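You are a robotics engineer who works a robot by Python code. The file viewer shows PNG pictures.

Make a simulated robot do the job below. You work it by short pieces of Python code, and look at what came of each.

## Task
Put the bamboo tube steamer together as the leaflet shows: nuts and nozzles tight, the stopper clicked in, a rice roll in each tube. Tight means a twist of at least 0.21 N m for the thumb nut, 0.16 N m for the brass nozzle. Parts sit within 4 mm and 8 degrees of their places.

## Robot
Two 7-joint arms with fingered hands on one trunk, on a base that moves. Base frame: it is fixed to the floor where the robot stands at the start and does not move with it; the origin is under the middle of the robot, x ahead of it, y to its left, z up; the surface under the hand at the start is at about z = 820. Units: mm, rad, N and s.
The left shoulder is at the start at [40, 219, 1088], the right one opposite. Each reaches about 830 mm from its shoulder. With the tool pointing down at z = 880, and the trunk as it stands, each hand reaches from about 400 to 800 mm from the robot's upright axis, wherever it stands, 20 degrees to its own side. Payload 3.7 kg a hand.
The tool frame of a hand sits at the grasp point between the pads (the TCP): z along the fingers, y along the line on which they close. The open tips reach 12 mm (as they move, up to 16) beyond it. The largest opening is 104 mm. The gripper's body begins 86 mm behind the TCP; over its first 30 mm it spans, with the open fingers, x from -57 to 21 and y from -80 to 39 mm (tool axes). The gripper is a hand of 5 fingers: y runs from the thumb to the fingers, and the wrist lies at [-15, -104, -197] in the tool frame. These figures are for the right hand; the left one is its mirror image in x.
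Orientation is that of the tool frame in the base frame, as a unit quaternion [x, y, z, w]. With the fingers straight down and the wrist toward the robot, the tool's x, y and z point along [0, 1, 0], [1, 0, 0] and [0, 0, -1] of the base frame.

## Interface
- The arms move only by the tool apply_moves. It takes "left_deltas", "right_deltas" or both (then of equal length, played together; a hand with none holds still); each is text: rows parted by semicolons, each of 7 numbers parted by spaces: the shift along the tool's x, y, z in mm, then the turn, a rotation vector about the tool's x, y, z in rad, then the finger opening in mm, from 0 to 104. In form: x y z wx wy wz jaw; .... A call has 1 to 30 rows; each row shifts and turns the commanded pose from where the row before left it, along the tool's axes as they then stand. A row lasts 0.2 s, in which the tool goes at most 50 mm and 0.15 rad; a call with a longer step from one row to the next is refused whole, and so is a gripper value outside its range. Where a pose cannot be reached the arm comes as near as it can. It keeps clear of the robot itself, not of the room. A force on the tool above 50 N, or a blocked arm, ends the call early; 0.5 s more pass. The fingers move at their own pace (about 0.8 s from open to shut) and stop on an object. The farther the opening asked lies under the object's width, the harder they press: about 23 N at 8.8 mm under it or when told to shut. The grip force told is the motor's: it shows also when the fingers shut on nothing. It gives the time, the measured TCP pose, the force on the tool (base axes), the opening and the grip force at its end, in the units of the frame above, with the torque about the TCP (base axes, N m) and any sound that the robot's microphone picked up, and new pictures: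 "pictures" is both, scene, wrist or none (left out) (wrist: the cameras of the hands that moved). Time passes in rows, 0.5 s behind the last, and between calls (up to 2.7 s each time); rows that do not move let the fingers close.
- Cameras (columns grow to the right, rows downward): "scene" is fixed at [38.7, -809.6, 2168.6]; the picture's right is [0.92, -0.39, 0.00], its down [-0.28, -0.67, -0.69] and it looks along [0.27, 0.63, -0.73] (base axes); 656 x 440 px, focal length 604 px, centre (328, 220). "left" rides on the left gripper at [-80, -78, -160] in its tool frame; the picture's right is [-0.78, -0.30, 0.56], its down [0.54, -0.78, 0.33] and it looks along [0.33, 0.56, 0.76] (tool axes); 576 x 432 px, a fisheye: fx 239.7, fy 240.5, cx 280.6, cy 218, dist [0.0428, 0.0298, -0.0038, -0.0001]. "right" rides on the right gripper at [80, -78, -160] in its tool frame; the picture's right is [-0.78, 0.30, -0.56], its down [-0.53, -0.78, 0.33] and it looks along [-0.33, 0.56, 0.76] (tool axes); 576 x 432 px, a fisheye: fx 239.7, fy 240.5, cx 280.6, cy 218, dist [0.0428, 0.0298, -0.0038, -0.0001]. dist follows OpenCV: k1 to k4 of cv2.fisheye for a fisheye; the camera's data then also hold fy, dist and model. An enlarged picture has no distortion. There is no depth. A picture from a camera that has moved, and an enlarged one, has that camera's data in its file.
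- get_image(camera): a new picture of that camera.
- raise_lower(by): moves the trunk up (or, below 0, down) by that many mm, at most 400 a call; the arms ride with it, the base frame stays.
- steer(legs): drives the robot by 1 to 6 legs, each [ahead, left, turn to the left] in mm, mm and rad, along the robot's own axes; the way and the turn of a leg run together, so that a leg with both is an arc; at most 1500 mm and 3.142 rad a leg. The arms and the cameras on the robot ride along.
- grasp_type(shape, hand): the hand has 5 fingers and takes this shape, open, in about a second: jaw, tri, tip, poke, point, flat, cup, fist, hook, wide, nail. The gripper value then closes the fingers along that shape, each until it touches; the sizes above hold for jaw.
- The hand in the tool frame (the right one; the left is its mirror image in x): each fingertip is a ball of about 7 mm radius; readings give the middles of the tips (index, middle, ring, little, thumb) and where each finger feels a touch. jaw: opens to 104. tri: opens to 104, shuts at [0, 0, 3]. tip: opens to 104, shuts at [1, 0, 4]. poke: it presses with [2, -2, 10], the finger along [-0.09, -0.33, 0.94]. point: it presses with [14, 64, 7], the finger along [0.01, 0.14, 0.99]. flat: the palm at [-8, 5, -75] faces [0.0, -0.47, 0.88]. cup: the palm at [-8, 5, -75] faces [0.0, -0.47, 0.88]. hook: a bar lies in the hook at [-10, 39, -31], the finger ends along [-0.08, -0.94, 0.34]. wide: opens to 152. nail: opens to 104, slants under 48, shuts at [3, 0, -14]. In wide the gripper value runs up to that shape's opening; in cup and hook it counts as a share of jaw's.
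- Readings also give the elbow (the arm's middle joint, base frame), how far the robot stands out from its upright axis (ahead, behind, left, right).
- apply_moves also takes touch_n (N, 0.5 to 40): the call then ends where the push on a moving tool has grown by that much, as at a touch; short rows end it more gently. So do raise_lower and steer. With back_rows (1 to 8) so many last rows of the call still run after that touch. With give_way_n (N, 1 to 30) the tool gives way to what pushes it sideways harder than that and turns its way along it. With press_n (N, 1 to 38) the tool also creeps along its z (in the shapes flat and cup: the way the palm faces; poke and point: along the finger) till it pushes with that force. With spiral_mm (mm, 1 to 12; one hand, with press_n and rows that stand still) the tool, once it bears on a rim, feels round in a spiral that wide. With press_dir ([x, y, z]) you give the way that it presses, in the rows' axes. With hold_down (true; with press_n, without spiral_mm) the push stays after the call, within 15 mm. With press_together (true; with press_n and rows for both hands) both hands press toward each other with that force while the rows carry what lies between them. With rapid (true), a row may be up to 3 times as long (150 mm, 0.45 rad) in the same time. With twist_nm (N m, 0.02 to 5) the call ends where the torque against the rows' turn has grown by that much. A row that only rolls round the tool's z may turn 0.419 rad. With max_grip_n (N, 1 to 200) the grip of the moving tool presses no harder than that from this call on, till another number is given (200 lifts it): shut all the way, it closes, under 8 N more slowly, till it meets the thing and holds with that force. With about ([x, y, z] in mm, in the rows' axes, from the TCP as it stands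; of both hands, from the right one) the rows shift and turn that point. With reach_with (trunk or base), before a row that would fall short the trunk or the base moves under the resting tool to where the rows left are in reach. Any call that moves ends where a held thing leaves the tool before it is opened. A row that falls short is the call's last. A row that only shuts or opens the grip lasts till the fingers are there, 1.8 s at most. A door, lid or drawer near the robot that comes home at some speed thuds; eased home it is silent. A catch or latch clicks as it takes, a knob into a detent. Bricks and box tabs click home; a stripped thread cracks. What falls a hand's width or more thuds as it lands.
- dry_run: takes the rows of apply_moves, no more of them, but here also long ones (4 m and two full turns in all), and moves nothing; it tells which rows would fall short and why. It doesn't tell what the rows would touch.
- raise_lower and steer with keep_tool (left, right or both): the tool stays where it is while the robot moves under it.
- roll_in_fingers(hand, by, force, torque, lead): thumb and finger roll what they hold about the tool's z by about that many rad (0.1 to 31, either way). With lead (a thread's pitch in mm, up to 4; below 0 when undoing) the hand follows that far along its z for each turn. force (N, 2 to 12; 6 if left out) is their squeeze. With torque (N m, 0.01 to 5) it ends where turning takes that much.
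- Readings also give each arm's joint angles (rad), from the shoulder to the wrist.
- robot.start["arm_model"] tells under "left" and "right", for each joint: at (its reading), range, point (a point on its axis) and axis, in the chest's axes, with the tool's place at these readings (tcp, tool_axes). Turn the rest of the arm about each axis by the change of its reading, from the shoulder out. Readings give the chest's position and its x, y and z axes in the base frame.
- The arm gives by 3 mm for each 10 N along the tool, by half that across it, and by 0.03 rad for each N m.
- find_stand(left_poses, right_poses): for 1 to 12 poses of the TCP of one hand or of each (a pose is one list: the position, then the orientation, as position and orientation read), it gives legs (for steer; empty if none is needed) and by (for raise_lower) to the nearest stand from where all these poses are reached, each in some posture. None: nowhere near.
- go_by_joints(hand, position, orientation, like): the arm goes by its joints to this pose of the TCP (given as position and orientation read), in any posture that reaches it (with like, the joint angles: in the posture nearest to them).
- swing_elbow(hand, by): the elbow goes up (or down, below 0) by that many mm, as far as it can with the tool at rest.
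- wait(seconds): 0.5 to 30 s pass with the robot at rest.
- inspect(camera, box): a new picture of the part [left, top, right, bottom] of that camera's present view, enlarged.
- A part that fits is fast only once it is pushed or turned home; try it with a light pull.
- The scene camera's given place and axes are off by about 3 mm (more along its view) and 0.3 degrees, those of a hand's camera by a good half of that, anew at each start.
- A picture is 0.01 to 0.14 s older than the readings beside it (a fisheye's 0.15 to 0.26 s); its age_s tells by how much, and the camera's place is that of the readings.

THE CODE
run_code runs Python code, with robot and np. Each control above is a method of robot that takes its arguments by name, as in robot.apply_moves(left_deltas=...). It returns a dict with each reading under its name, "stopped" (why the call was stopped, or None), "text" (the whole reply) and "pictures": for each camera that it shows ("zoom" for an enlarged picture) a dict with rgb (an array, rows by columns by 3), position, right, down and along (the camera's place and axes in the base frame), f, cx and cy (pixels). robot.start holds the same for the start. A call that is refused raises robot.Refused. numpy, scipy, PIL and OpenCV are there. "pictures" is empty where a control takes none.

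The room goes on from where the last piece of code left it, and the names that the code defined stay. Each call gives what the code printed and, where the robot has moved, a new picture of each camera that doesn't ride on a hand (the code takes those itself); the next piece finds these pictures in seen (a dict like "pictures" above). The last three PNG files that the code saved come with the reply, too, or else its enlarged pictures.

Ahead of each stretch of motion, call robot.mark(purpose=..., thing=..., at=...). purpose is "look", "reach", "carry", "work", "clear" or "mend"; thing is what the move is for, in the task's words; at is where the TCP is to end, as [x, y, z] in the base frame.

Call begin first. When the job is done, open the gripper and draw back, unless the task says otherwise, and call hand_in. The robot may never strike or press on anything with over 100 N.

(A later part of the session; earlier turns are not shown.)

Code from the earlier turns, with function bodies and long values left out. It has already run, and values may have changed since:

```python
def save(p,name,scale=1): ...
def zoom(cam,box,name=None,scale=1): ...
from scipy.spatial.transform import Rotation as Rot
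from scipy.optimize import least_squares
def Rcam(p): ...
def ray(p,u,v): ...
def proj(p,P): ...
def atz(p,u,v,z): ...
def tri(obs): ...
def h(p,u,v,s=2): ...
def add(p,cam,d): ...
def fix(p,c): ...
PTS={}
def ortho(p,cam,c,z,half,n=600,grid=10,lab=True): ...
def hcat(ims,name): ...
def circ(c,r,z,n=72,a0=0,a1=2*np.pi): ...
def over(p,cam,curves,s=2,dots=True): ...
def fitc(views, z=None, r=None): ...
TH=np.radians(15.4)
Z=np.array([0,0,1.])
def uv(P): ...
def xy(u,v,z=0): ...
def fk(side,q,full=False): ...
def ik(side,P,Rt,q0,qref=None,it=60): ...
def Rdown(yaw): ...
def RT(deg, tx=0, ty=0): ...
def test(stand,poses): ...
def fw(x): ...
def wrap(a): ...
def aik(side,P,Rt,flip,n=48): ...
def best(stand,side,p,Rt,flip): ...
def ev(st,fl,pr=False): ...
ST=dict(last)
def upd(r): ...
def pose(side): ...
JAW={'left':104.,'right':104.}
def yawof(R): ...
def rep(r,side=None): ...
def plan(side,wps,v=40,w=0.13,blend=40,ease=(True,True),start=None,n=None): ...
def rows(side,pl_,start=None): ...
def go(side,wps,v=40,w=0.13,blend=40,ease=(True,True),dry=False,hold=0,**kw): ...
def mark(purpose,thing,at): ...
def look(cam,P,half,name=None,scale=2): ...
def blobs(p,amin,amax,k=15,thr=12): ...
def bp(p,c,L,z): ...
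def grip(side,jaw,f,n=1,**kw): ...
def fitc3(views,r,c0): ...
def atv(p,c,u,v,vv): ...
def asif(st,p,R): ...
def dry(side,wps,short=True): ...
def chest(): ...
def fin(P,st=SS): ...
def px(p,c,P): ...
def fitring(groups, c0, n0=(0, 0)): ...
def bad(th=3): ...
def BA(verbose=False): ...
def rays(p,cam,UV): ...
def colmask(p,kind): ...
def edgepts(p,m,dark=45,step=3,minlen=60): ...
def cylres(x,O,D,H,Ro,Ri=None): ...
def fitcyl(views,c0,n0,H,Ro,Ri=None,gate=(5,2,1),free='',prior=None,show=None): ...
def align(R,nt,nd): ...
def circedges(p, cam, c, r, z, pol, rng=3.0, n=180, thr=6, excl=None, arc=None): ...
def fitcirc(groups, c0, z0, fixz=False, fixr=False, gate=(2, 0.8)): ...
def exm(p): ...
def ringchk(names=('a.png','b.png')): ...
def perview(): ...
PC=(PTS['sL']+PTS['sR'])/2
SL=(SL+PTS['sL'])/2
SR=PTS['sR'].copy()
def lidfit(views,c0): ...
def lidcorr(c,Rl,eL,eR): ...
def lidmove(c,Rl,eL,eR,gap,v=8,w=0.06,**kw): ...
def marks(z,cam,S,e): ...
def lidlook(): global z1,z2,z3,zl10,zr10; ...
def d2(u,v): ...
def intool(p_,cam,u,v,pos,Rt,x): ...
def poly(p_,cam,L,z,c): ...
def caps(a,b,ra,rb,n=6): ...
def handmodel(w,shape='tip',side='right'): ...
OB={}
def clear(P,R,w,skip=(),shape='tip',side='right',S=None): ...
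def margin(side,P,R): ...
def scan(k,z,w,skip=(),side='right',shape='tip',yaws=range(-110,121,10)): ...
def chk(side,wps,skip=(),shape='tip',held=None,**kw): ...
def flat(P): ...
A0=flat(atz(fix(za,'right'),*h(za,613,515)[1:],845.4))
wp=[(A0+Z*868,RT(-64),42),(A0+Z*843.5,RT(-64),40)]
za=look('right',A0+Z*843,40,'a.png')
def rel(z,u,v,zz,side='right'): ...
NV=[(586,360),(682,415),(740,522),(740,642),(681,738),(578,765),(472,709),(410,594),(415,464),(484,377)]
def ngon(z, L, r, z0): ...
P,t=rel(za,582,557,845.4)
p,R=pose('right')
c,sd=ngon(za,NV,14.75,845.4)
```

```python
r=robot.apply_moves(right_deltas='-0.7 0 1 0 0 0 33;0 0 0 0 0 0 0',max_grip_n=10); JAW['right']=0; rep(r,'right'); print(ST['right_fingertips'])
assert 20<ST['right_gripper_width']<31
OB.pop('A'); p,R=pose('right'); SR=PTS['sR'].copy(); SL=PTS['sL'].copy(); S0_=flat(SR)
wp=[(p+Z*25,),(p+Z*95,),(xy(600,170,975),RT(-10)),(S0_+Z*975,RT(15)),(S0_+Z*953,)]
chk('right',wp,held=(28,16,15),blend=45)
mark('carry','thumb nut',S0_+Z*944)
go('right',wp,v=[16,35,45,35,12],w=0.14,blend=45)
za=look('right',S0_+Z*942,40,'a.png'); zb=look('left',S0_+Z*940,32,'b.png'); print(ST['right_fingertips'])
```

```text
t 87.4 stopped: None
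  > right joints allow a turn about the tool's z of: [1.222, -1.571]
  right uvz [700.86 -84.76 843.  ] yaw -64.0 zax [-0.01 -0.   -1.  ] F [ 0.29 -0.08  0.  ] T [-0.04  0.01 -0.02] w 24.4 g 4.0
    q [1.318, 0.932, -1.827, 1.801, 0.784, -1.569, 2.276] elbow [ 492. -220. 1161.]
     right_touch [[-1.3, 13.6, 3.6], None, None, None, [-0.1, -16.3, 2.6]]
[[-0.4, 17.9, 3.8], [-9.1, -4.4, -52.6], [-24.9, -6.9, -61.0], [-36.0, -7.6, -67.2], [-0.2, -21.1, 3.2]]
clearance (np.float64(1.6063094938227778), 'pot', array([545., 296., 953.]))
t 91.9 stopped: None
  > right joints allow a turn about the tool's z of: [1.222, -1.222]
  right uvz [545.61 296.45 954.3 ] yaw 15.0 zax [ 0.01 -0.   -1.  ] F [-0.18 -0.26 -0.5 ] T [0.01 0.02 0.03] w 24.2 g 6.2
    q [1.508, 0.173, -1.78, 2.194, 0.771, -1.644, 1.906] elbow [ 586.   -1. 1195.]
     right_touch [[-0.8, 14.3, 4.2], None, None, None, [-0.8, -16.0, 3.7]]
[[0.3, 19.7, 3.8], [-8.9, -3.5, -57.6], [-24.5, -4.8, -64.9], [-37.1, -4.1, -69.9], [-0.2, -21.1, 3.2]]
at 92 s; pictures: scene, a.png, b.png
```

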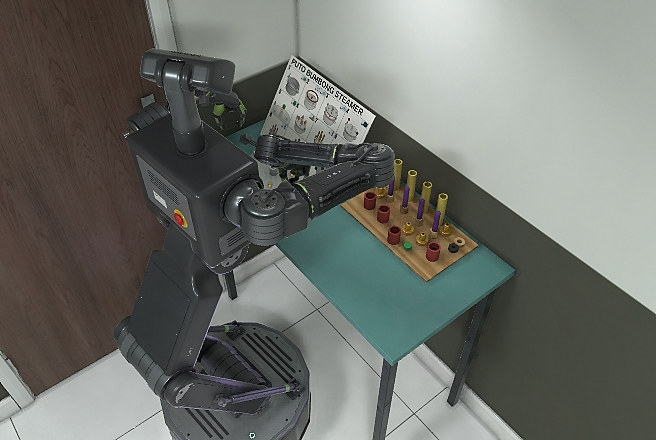

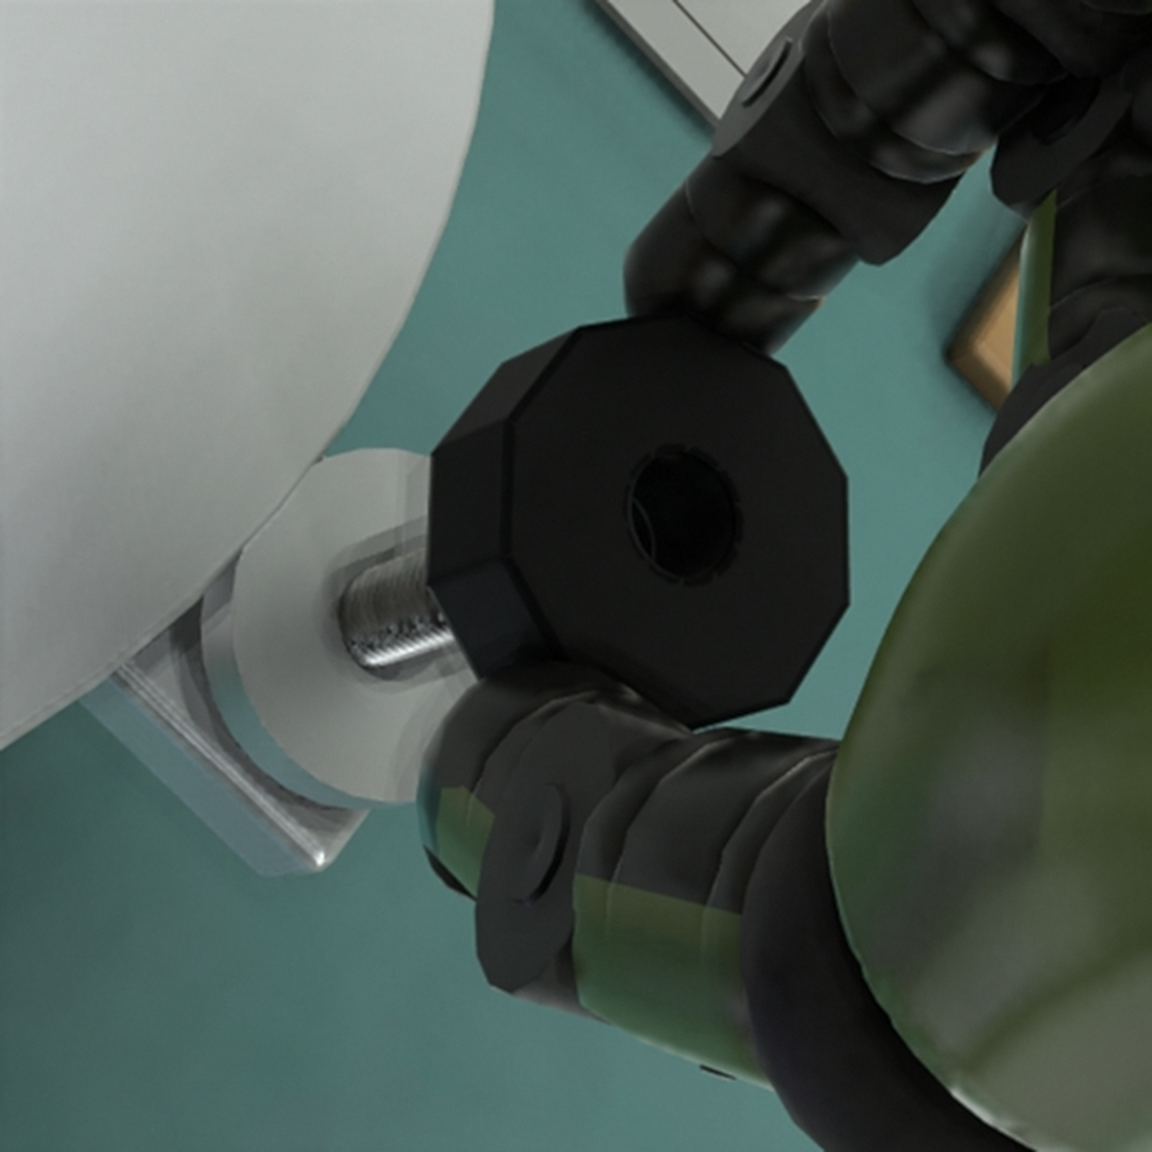

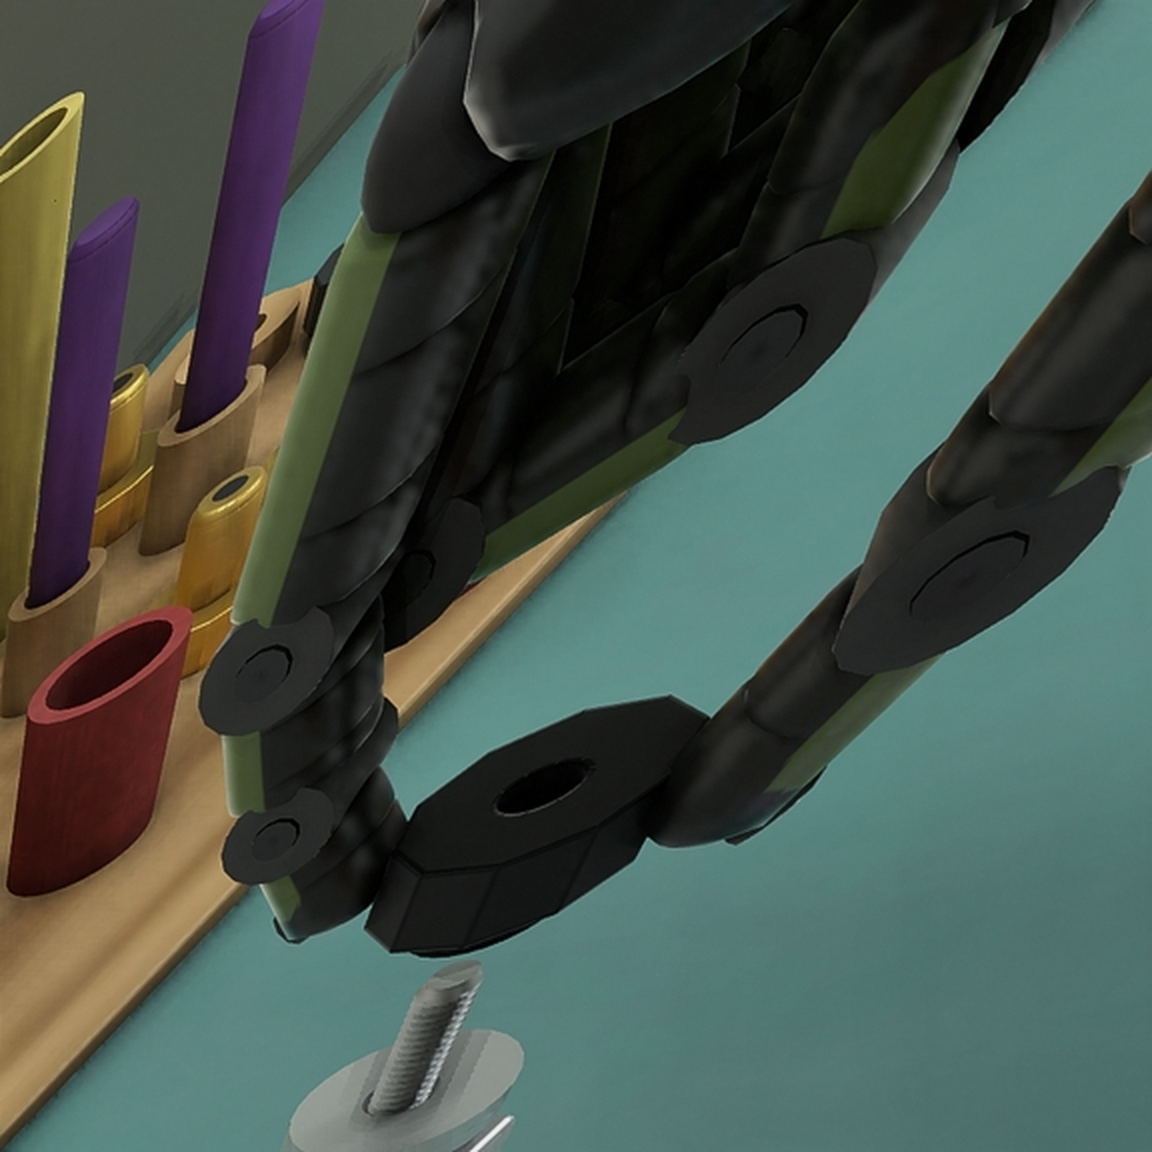

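```python
def offs(views,zt0,sz=1.0):
    # views: (picture, pixel of the target, its z, pixel of the held part) ; unknown: offset xy and z of the held point
    def f(x):
        o=[(x[2]-zt0)/sz]
        for z_,pt,zz,ph in views:
            q=fix(z_,z_['cam']); T=atz(q,*h(z_,*pt)[1:],zz); H_=atz(q,*h(z_,*ph)[1:],x[2]); o+=list((H_-T-np.r_[x[:2],0])[:2]/0.3)
        return np.array(o)
    s=least_squares(f,[0,0,zt0]); x=s.x
    for z_,pt,zz,ph in views:
        q=fix(z_,z_['cam']); T=atz(q,*h(z_,*pt)[1:],zz); print(' ',z_['cam'],'target',uv(T),'offset',uv(atz(q,*h(z_,*ph)[1:],x[2])-T))
    print('offset',uv(x[:2]),'z',x[2]); return np.r_[x[:2],0],x[2]
p,R=pose('right')
c,sd=ngon(za,[(783,364),(847,477),(849,603),(789,704),(693,729),(507,556),(510,421),(580,327)],14.75,957); print(uv(c),R.T@(c-p),sd)
d,zz=offs([(za,(389,617),908.7,(684,514)),(zb,(459,974),929.3,(545,788))],c[2])
over(za,'right',[circ(SR,4,908.7,24),circ(SR,4,920,24)]).crop((250,450,600,800)).save('a.png')
```

```text
[544.59 296.18 955.29] [ 0.   -1.06 -1.  ] 0.09494776464509981
  right target [545.9 295.6 908.7] offset [-1.14  0.45 46.15]
  left target [544.26 295.61 929.3 ] offset [-0.67  0.51 25.55]
offset [-0.9   0.48] z 954.8484184591384
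at 92 s; pictures: a.png
```

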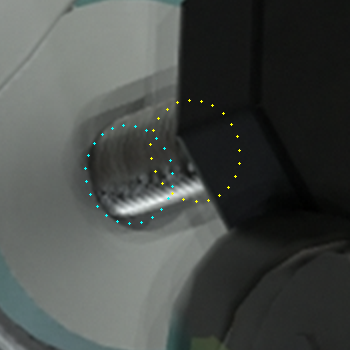

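```python
p,R=pose('right'); a=p-d
go('right',[(a-Z*3,),(a-Z*7,),(a-Z*31,)],v=[3,4,2.5],blend=1,ease=(False,False),touch_n=3)
za=look('right',S0_+Z*935,40,'a.png'); zb=look('left',S0_+Z*932,32,'b.png')
```

```text
t 93.5 stopped: stopped in row 6 (right hand): the force on the tool changed by as much as was asked; the commanded pose now lies on the row's line, as far along as the tool got
  > right joints allow a turn about the tool's z of: [1.222, -1.222]
  > stopped in row 6 (right hand): the force on the tool changed by as much as was asked; the commanded pose now lies on the row's line, as far along as the tool got
  right uvz [546.56 295.36 943.3 ] yaw 15.0 zax [ 0.01 -0.   -1.  ] F [0.79 0.61 0.  ] T [-0.02 -0.03  0.  ] w 24.2 g 7.5
    q [1.487, 0.176, -1.803, 2.185, 0.74, -1.632, 1.906] elbow [ 585.   -2. 1193.]
     right_touch [[-1.2, 14.0, 3.6], None, None, None, [-1.9, -16.0, 2.3]]
at 94 s; pictures: scene, a.png, b.png
```

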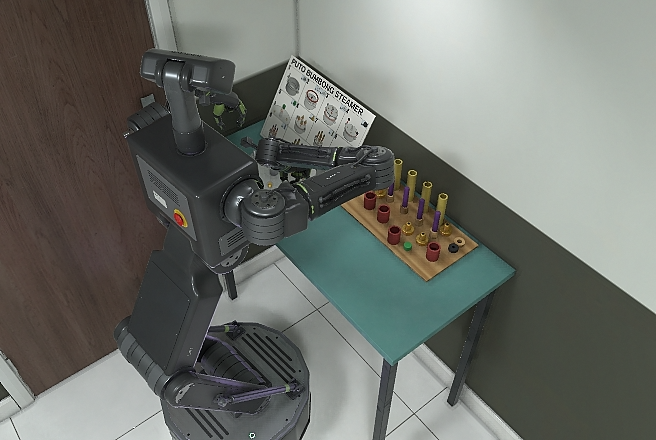

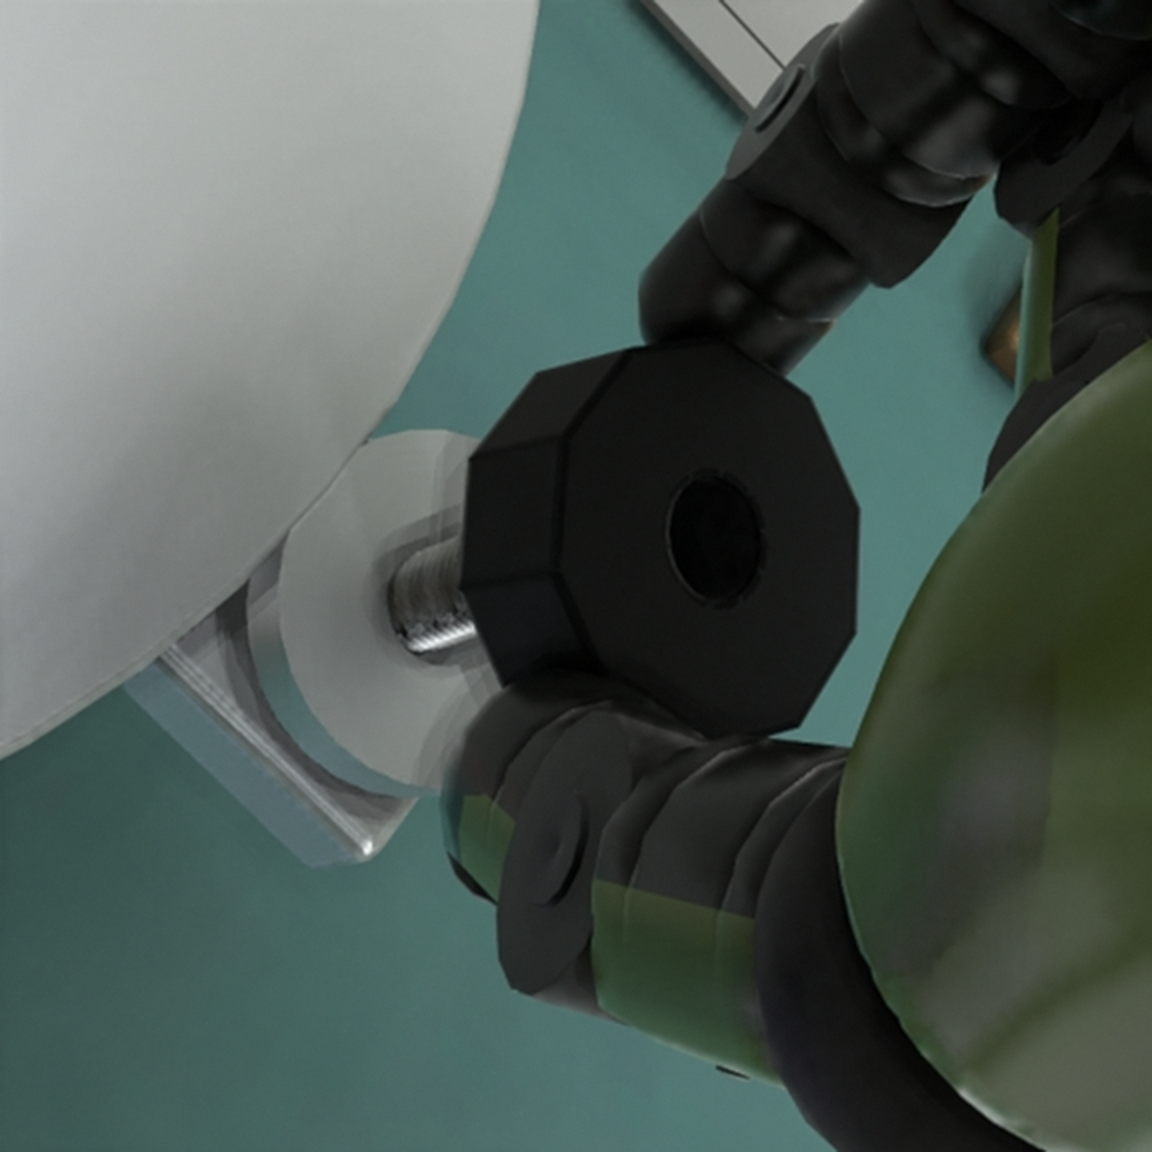

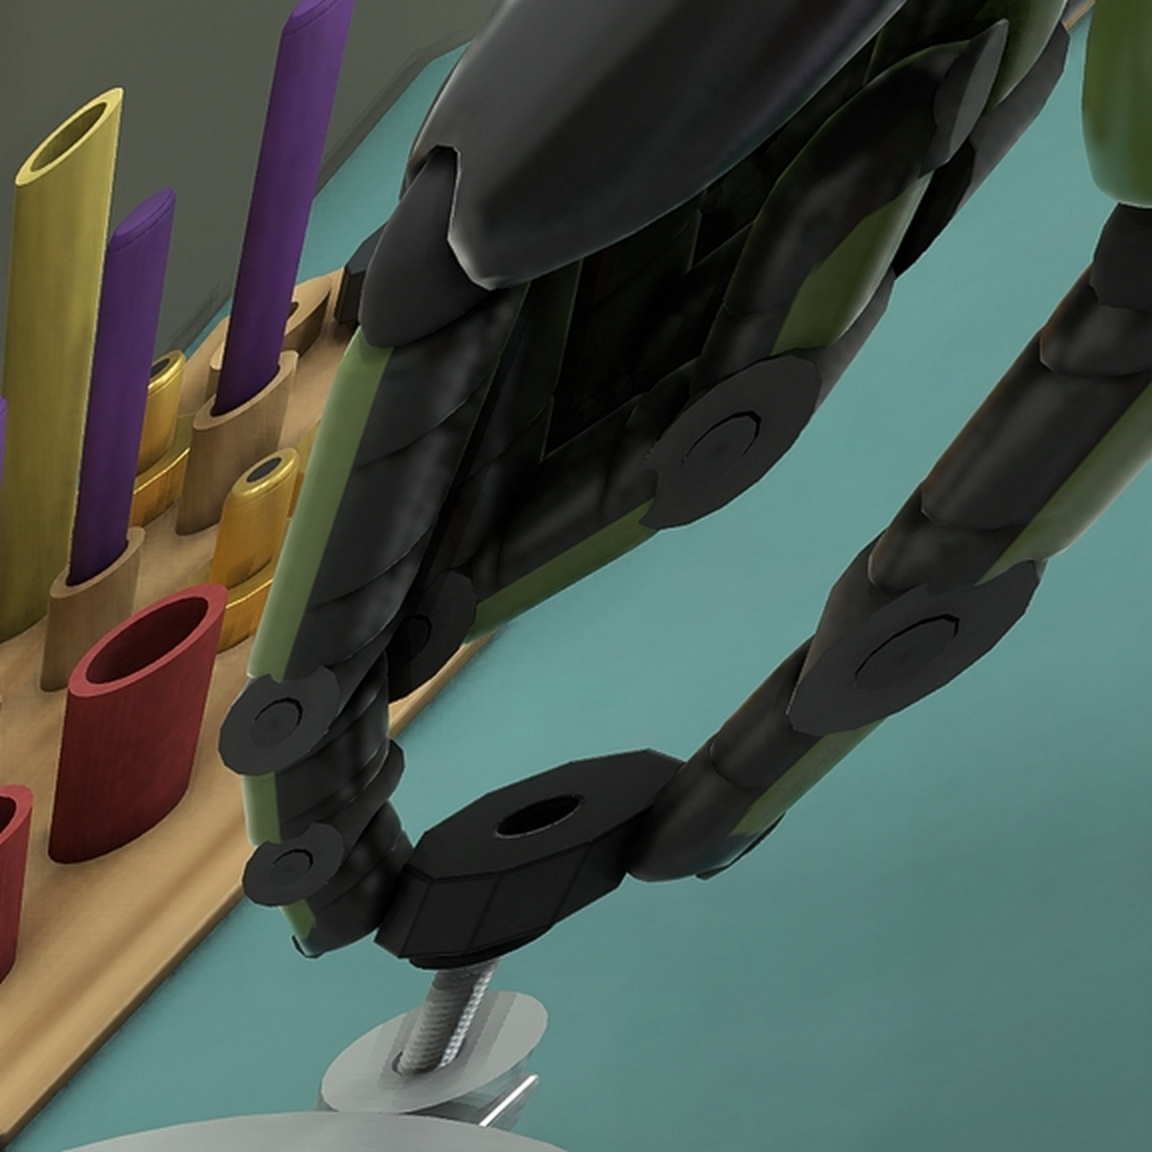

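```python
def nutfit(views,c0,yaw0,r=14.9,n=10,Hh=11.0):
    # views: (picture, [(index of vertex, bottom?, u, v)] ; index None = centre of the top
    def pts(x,L):
        Rn=Rot.from_rotvec([x[3],x[4],0]).as_matrix()
        return np.array([x[:3]+Rn@(np.zeros(3) if i is None else np.array([r*np.cos(x[5]+2*np.pi*i/n),r*np.sin(x[5]+2*np.pi*i/n),-x[6]*b])) for i,b,_,_ in L])
    def f(x):
        o=[[(x[6]-Hh)/1.0]]
        for z_,L in views:
            q=fix(z_,z_['cam']); P=pts(x,L)
            for P_,(i,b,u,v) in zip(P,L):
                oo,dd=ray(q,*h(z_,u,v)[1:]); o.append(np.cross(P_-oo,dd)/0.2)
        return np.concatenate(o)
    s=least_squares(f,np.r_[c0,0,0,yaw0,Hh],x_scale=[1,1,1,.05,.05,.05,1]); x=s.x; nn=Rot.from_rotvec([x[3],x[4],0]).apply(Z)
    print('top',uv(x[:3]),'n',uv(nn).round(3),'H',x[6],'rms',s.fun.std()*.2); return x[:3],nn
p,R=pose('right')
c,nn=nutfit([(za,[(0,0,722,338),(-1,0,808,393),(-2,0,860,511),(-3,0,857,633),(-4,0,801,728),(3,0,558,572),(2,0,568,437),(1,0,629,350),(3,1,462,585),(2,1,469,459),(1,1,537,373),(None,0,716,538)])],p+Z,TH+np.radians(35))
print('tool',R.T@(c-p),R.T@nn,'bore mouth - stud',uv(c-nn*17.4-SR))
print('left ray',uv(atz(fix(zb,'left'),*h(zb,540,815)[1:],c[2])))
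print('stud base',uv(atz(fix(za,'right'),*h(za,435,603)[1:],908.7)))
```

```text
top [547.25 291.74 945.21] n [ 0.06 -0.15  0.99] H 10.627535607940807 rms 0.1084533102762916
tool [-3.68 -0.26 -1.9 ] [-0.16  0.02 -0.99] bore mouth - stud [ 1.38 -1.55 -1.22]
left ray [545.34 292.74 945.21]
stud base [546.52 295.03 908.7 ]
at 94 s; pictures: none, as the robot has not moved
```

```python
p,R=pose('right')
go('right',[(p+xy(-0.6,2.1,0),)],v=0.8,ease=(False,False),hold=2,press_n=2)
za=look('right',S0_+Z*935,40,'a.png'); zb=look('left',S0_+Z*932,32,'b.png')
```

```text
t 94.8 stopped: None
  > right joints allow a turn about the tool's z of: [1.222, -1.222]
  right uvz [543.72 297.49 941.1 ] yaw 15.0 zax [ 0.01 -0.   -1.  ] F [ 0.25 -0.59 -0.6 ] T [-0.03 -0.02  0.01] w 23.5 g 4.5
    q [1.482, 0.169, -1.805, 2.178, 0.737, -1.634, 1.908] elbow [ 586.    2. 1189.]
     right_mean force [0.44, -0.19, -0.17]
     right_touch [[-1.0, 14.8, 4.6], None, None, None, [-2.5, -14.9, 2.8]]
at 95 s; pictures: scene, a.png, b.png
```

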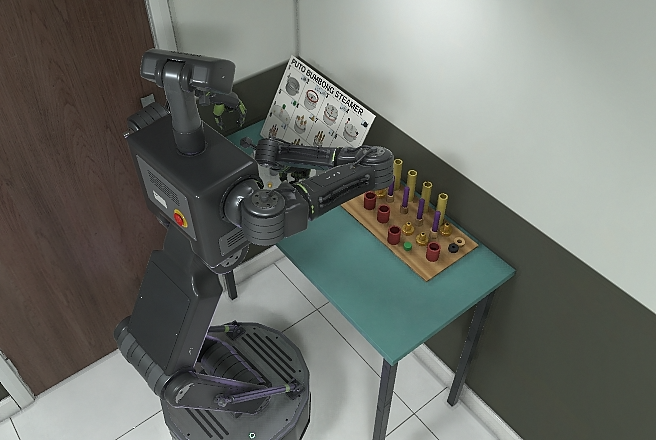

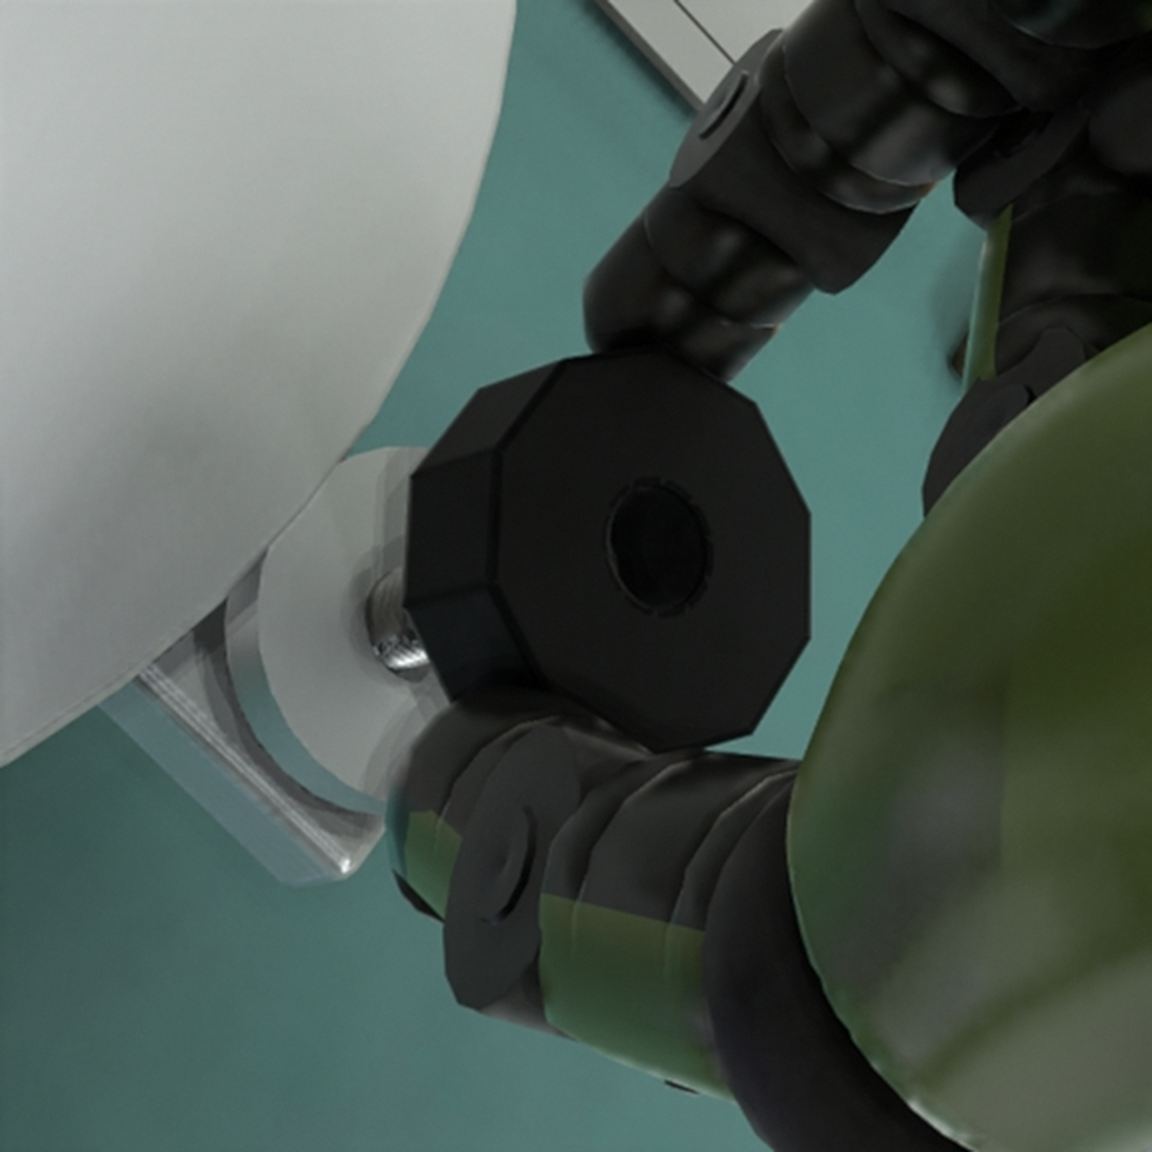

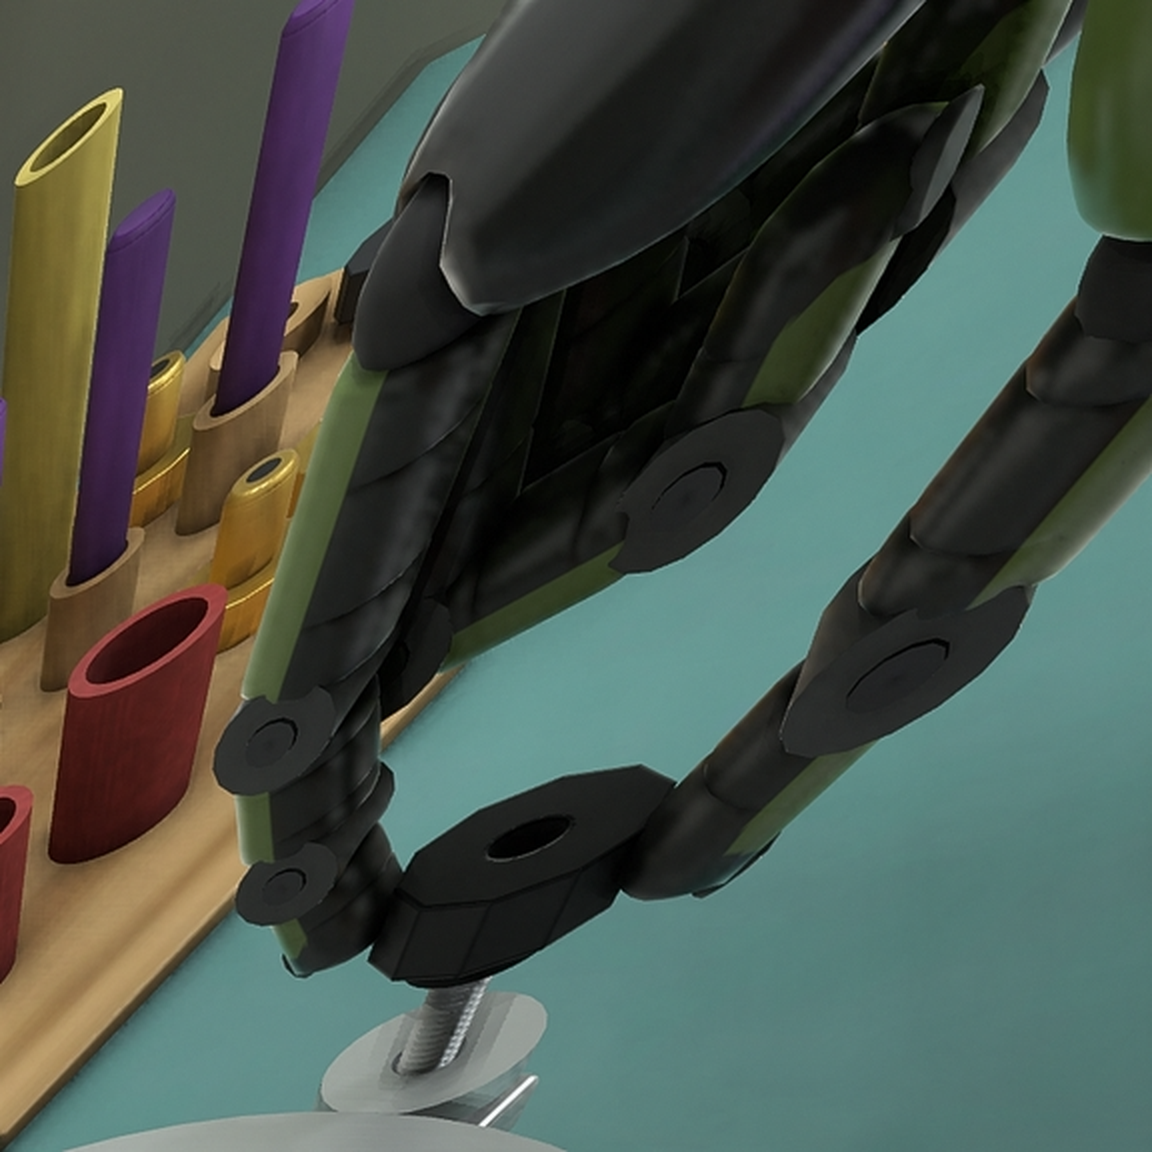

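```python
p,R=pose('right')
c,nn=nutfit([(za,[(0,0,658,347),(-1,0,753,401),(-2,0,810,514),(-3,0,810,637),(-4,0,752,735),(3,0,492,586),(2,0,497,450),(1,0,563,361),(3,1,406,606),(2,1,411,476),(1,1,479,390),(None,0,659,547)])],p+Z,TH+np.radians(35))
print('tool',R.T@(c-p),R.T@nn); sb=atz(fix(za,'right'),*h(za,416,623)[1:],908.7); print('top - stud',uv(c-sb), 'mouth',uv(c-nn*17.4-sb))
print('left ray',uv(atz(fix(zb,'left'),*h(zb,530,838)[1:],c[2])-np.r_[xy(544.26,295.61)[:2],0]))
```

```text
top [545.12 293.99 942.16] n [ 0.04 -0.08  1.  ] H 10.430195171136198 rms 0.07889978926177654
tool [-3.75  0.44 -1.04] [-0.09  0.02 -1.  ]
top - stud [ 0.55 -1.02 33.46] mouth [-0.08  0.35 16.12]
left ray [  0.95  -2.94 942.16]
at 95 s; pictures: none, as the robot has not moved
```

```python
p,R=pose('right'); a=p+xy(-0.3,1.0,0)
go('right',[(a-Z*1,),(a-Z*18,)],v=[1.5,2.5],blend=0.5,ease=(False,False),touch_n=3)
za=look('right',S0_+Z*930,40,'a.png'); zb=look('left',S0_+Z*928,32,'b.png')
```

```text
t 96.9 stopped: stopped in row 8 (right hand): the force on the tool changed by as much as was asked; the commanded pose now lies on the row's line, as far along as the tool got
  > right joints allow a turn about the tool's z of: [1.222, -1.222]
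  > stopped in row 8 (right hand): the force on the tool changed by as much as was asked; the commanded pose now lies on the row's line, as far along as the tool got
  right uvz [544.23 298.6  926.7 ] yaw 15.0 zax [ 0.01 -0.   -1.  ] F [ 0.52  1.52 -0.1 ] T [ 0.03 -0.04  0.  ] w 23.5 g 6.1
    q [1.452, 0.162, -1.833, 2.162, 0.695, -1.623, 1.915] elbow [ 584.    1. 1176.]
     right_touch [[-0.5, 13.7, 3.7], None, None, None, [-1.5, -15.4, 3.0]]
at 97 s; pictures: scene, a.png, b.png
```

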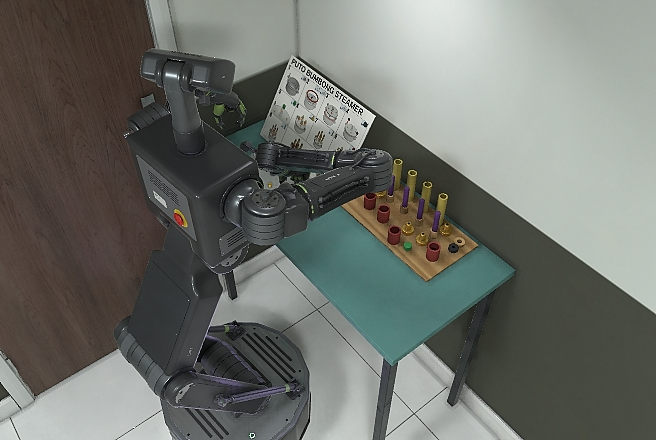

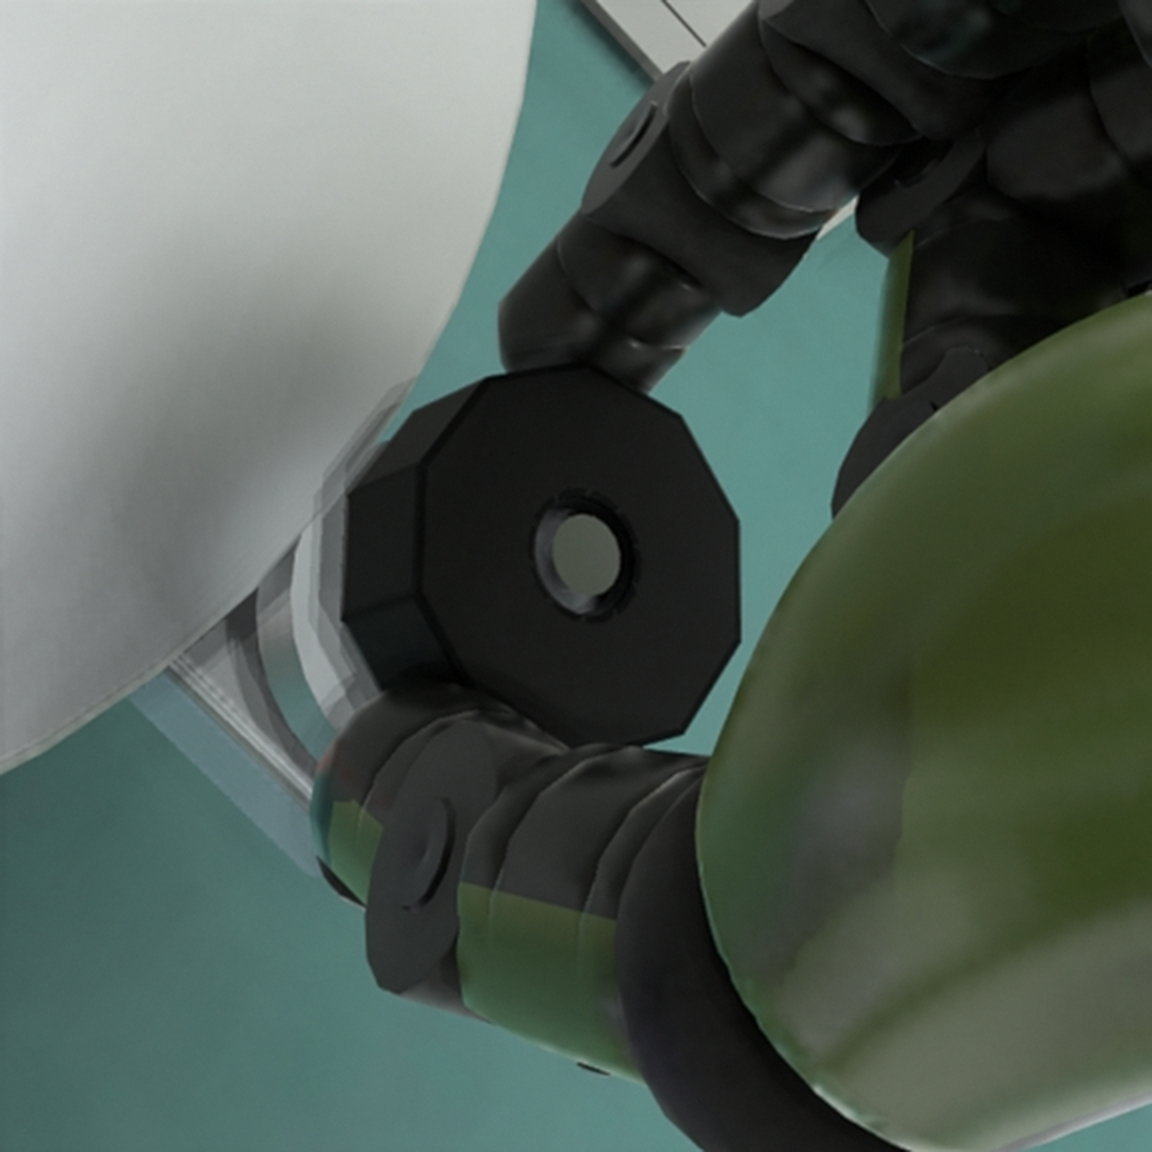

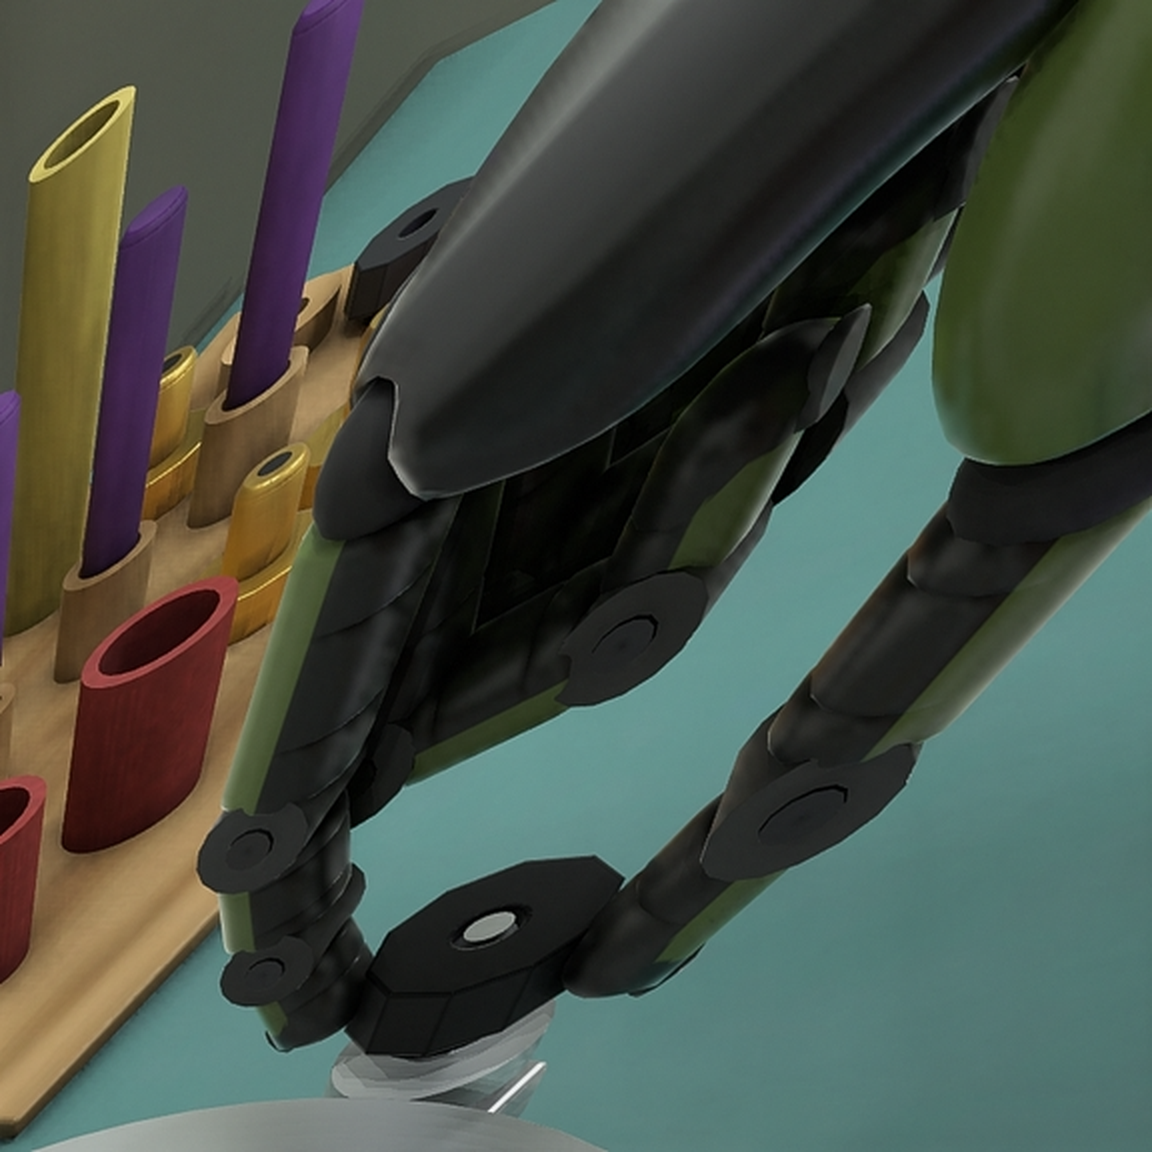

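```python
P,t=rel(za,584,556,929.0)
mark('work','thumb nut',P-Z*3)
r=robot.apply_moves(right_deltas='0 0 0 0 0 0 33;%.2f %.2f 0 0 0 0 33'%(t[0],t[1])); rep(r,'right')
r=robot.roll_in_fingers(hand='right',by=6.3,force=7,torque=0.28,lead=1.25); rep(r,'right'); print(r['text'][-600:])
za=look('right',S0_+Z*928,30,'a.png',1); zb=look('left',S0_+Z*922,25,'b.png')
```

```text
world [545.18 295.   929.  ] tool [-3.72 -0.   -2.29]
t 98.4 stopped: None
  > right joints allow a turn about the tool's z of: [1.222, -1.222]
  right uvz [544.49 295.   927.6 ] yaw 15.0 zax [ 0.01 -0.   -1.  ] F [0.2  0.36 0.8 ] T [ 0.04  0.03 -0.01] w 32.8 g 0.1
    q [1.452, 0.175, -1.834, 2.173, 0.693, -1.623, 1.915] elbow [ 586.   -1. 1178.]
t 121.0 stopped: None
  > fingers rolled: 6.353
  > strokes: 10
  right uvz [544.54 295.19 926.6 ] yaw 15.0 zax [ 0.01 -0.   -1.  ] F [ 0.64  0.45 -0.1 ] T [-0.02 -0.03  0.  ] w 28.4 g 0.0
    q [1.45, 0.173, -1.834, 2.169, 0.691, -1.621, 1.913] elbow [ 586.   -1. 1178.]
     right_mean force [0.03, -0.36, -0.01]
1, -0.03, 0.0]
right_gripper_width: 28.4
right_grasp_force: 0.0
right_shape: tip
right_fingertips: [[8.9, 23.3, 3.5], [-7.8, -3.3, -51.0], [-25.3, -6.3, -59.0], [-37.2, -6.2, -65.3], [-9.4, -21.9, 3.1]]
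right_joint angles: [1.45, 0.173, -1.834, 2.169, 0.691, -1.621, 1.913]
right_elbow: [565.2, 154.3, 1177.5]
trunk travel left (down, up): [-458.0, 14.0]
robot x, y, heading: [146.1, 265.3, 0.378]
stands out: [434.0, 300.0, 463.0, 324.0]
chest position: [143.1, 264.3, 1220.8]
chest axes: [[0.9304, 0.3666, -0.0017], [-0.3666, 0.9304, -0.0015], [0.001, 0.002, 1.0]]
fingers rolled: 6.353
strokes: 10
at 121 s; pictures: scene, a.png, b.png
```

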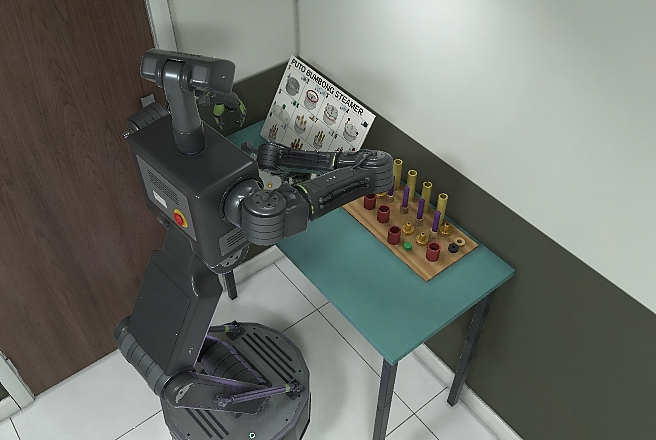

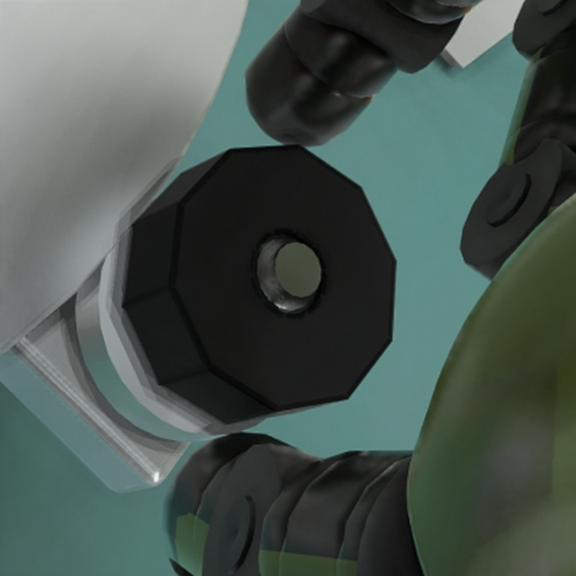

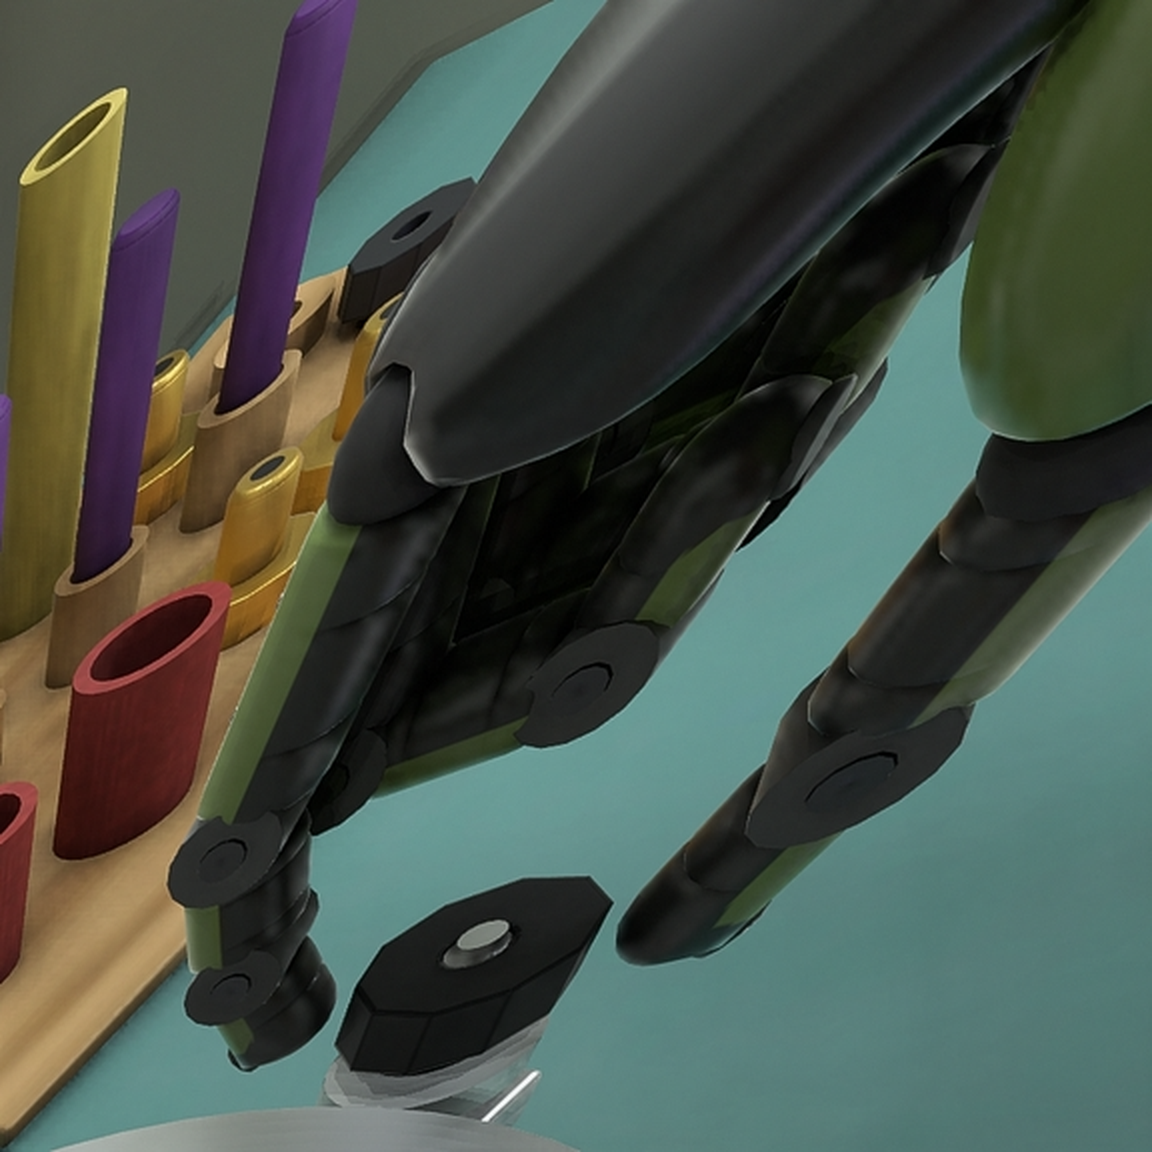

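```python
r=robot.roll_in_fingers(hand='right',by=18,force=7,torque=0.28,lead=1.25); rep(r,'right')
za=look('right',S0_+Z*928,30,'a.png',1); zb=look('left',S0_+Z*922,25,'b.png')
```

```text
t 228.8 stopped: it turns too hard, or the strokes slip, at about 0.00 N m
  > fingers rolled: 17.855
  > strokes: 27
  > stopped: it turns too hard, or the strokes slip, at about 0.00 N m
  right uvz [546.5 295.9 922.4] yaw 35.1 zax [ 0.01  0.   -1.  ] F [-0.81  0.43  0.2 ] T [ 0.02  0.06 -0.01] w 43.8 g 0.1
    q [1.452, 0.298, -1.857, 2.204, 0.614, -1.351, 1.583] elbow [ 582.  -43. 1181.]
at 229 s; pictures: scene, a.png, b.png
```

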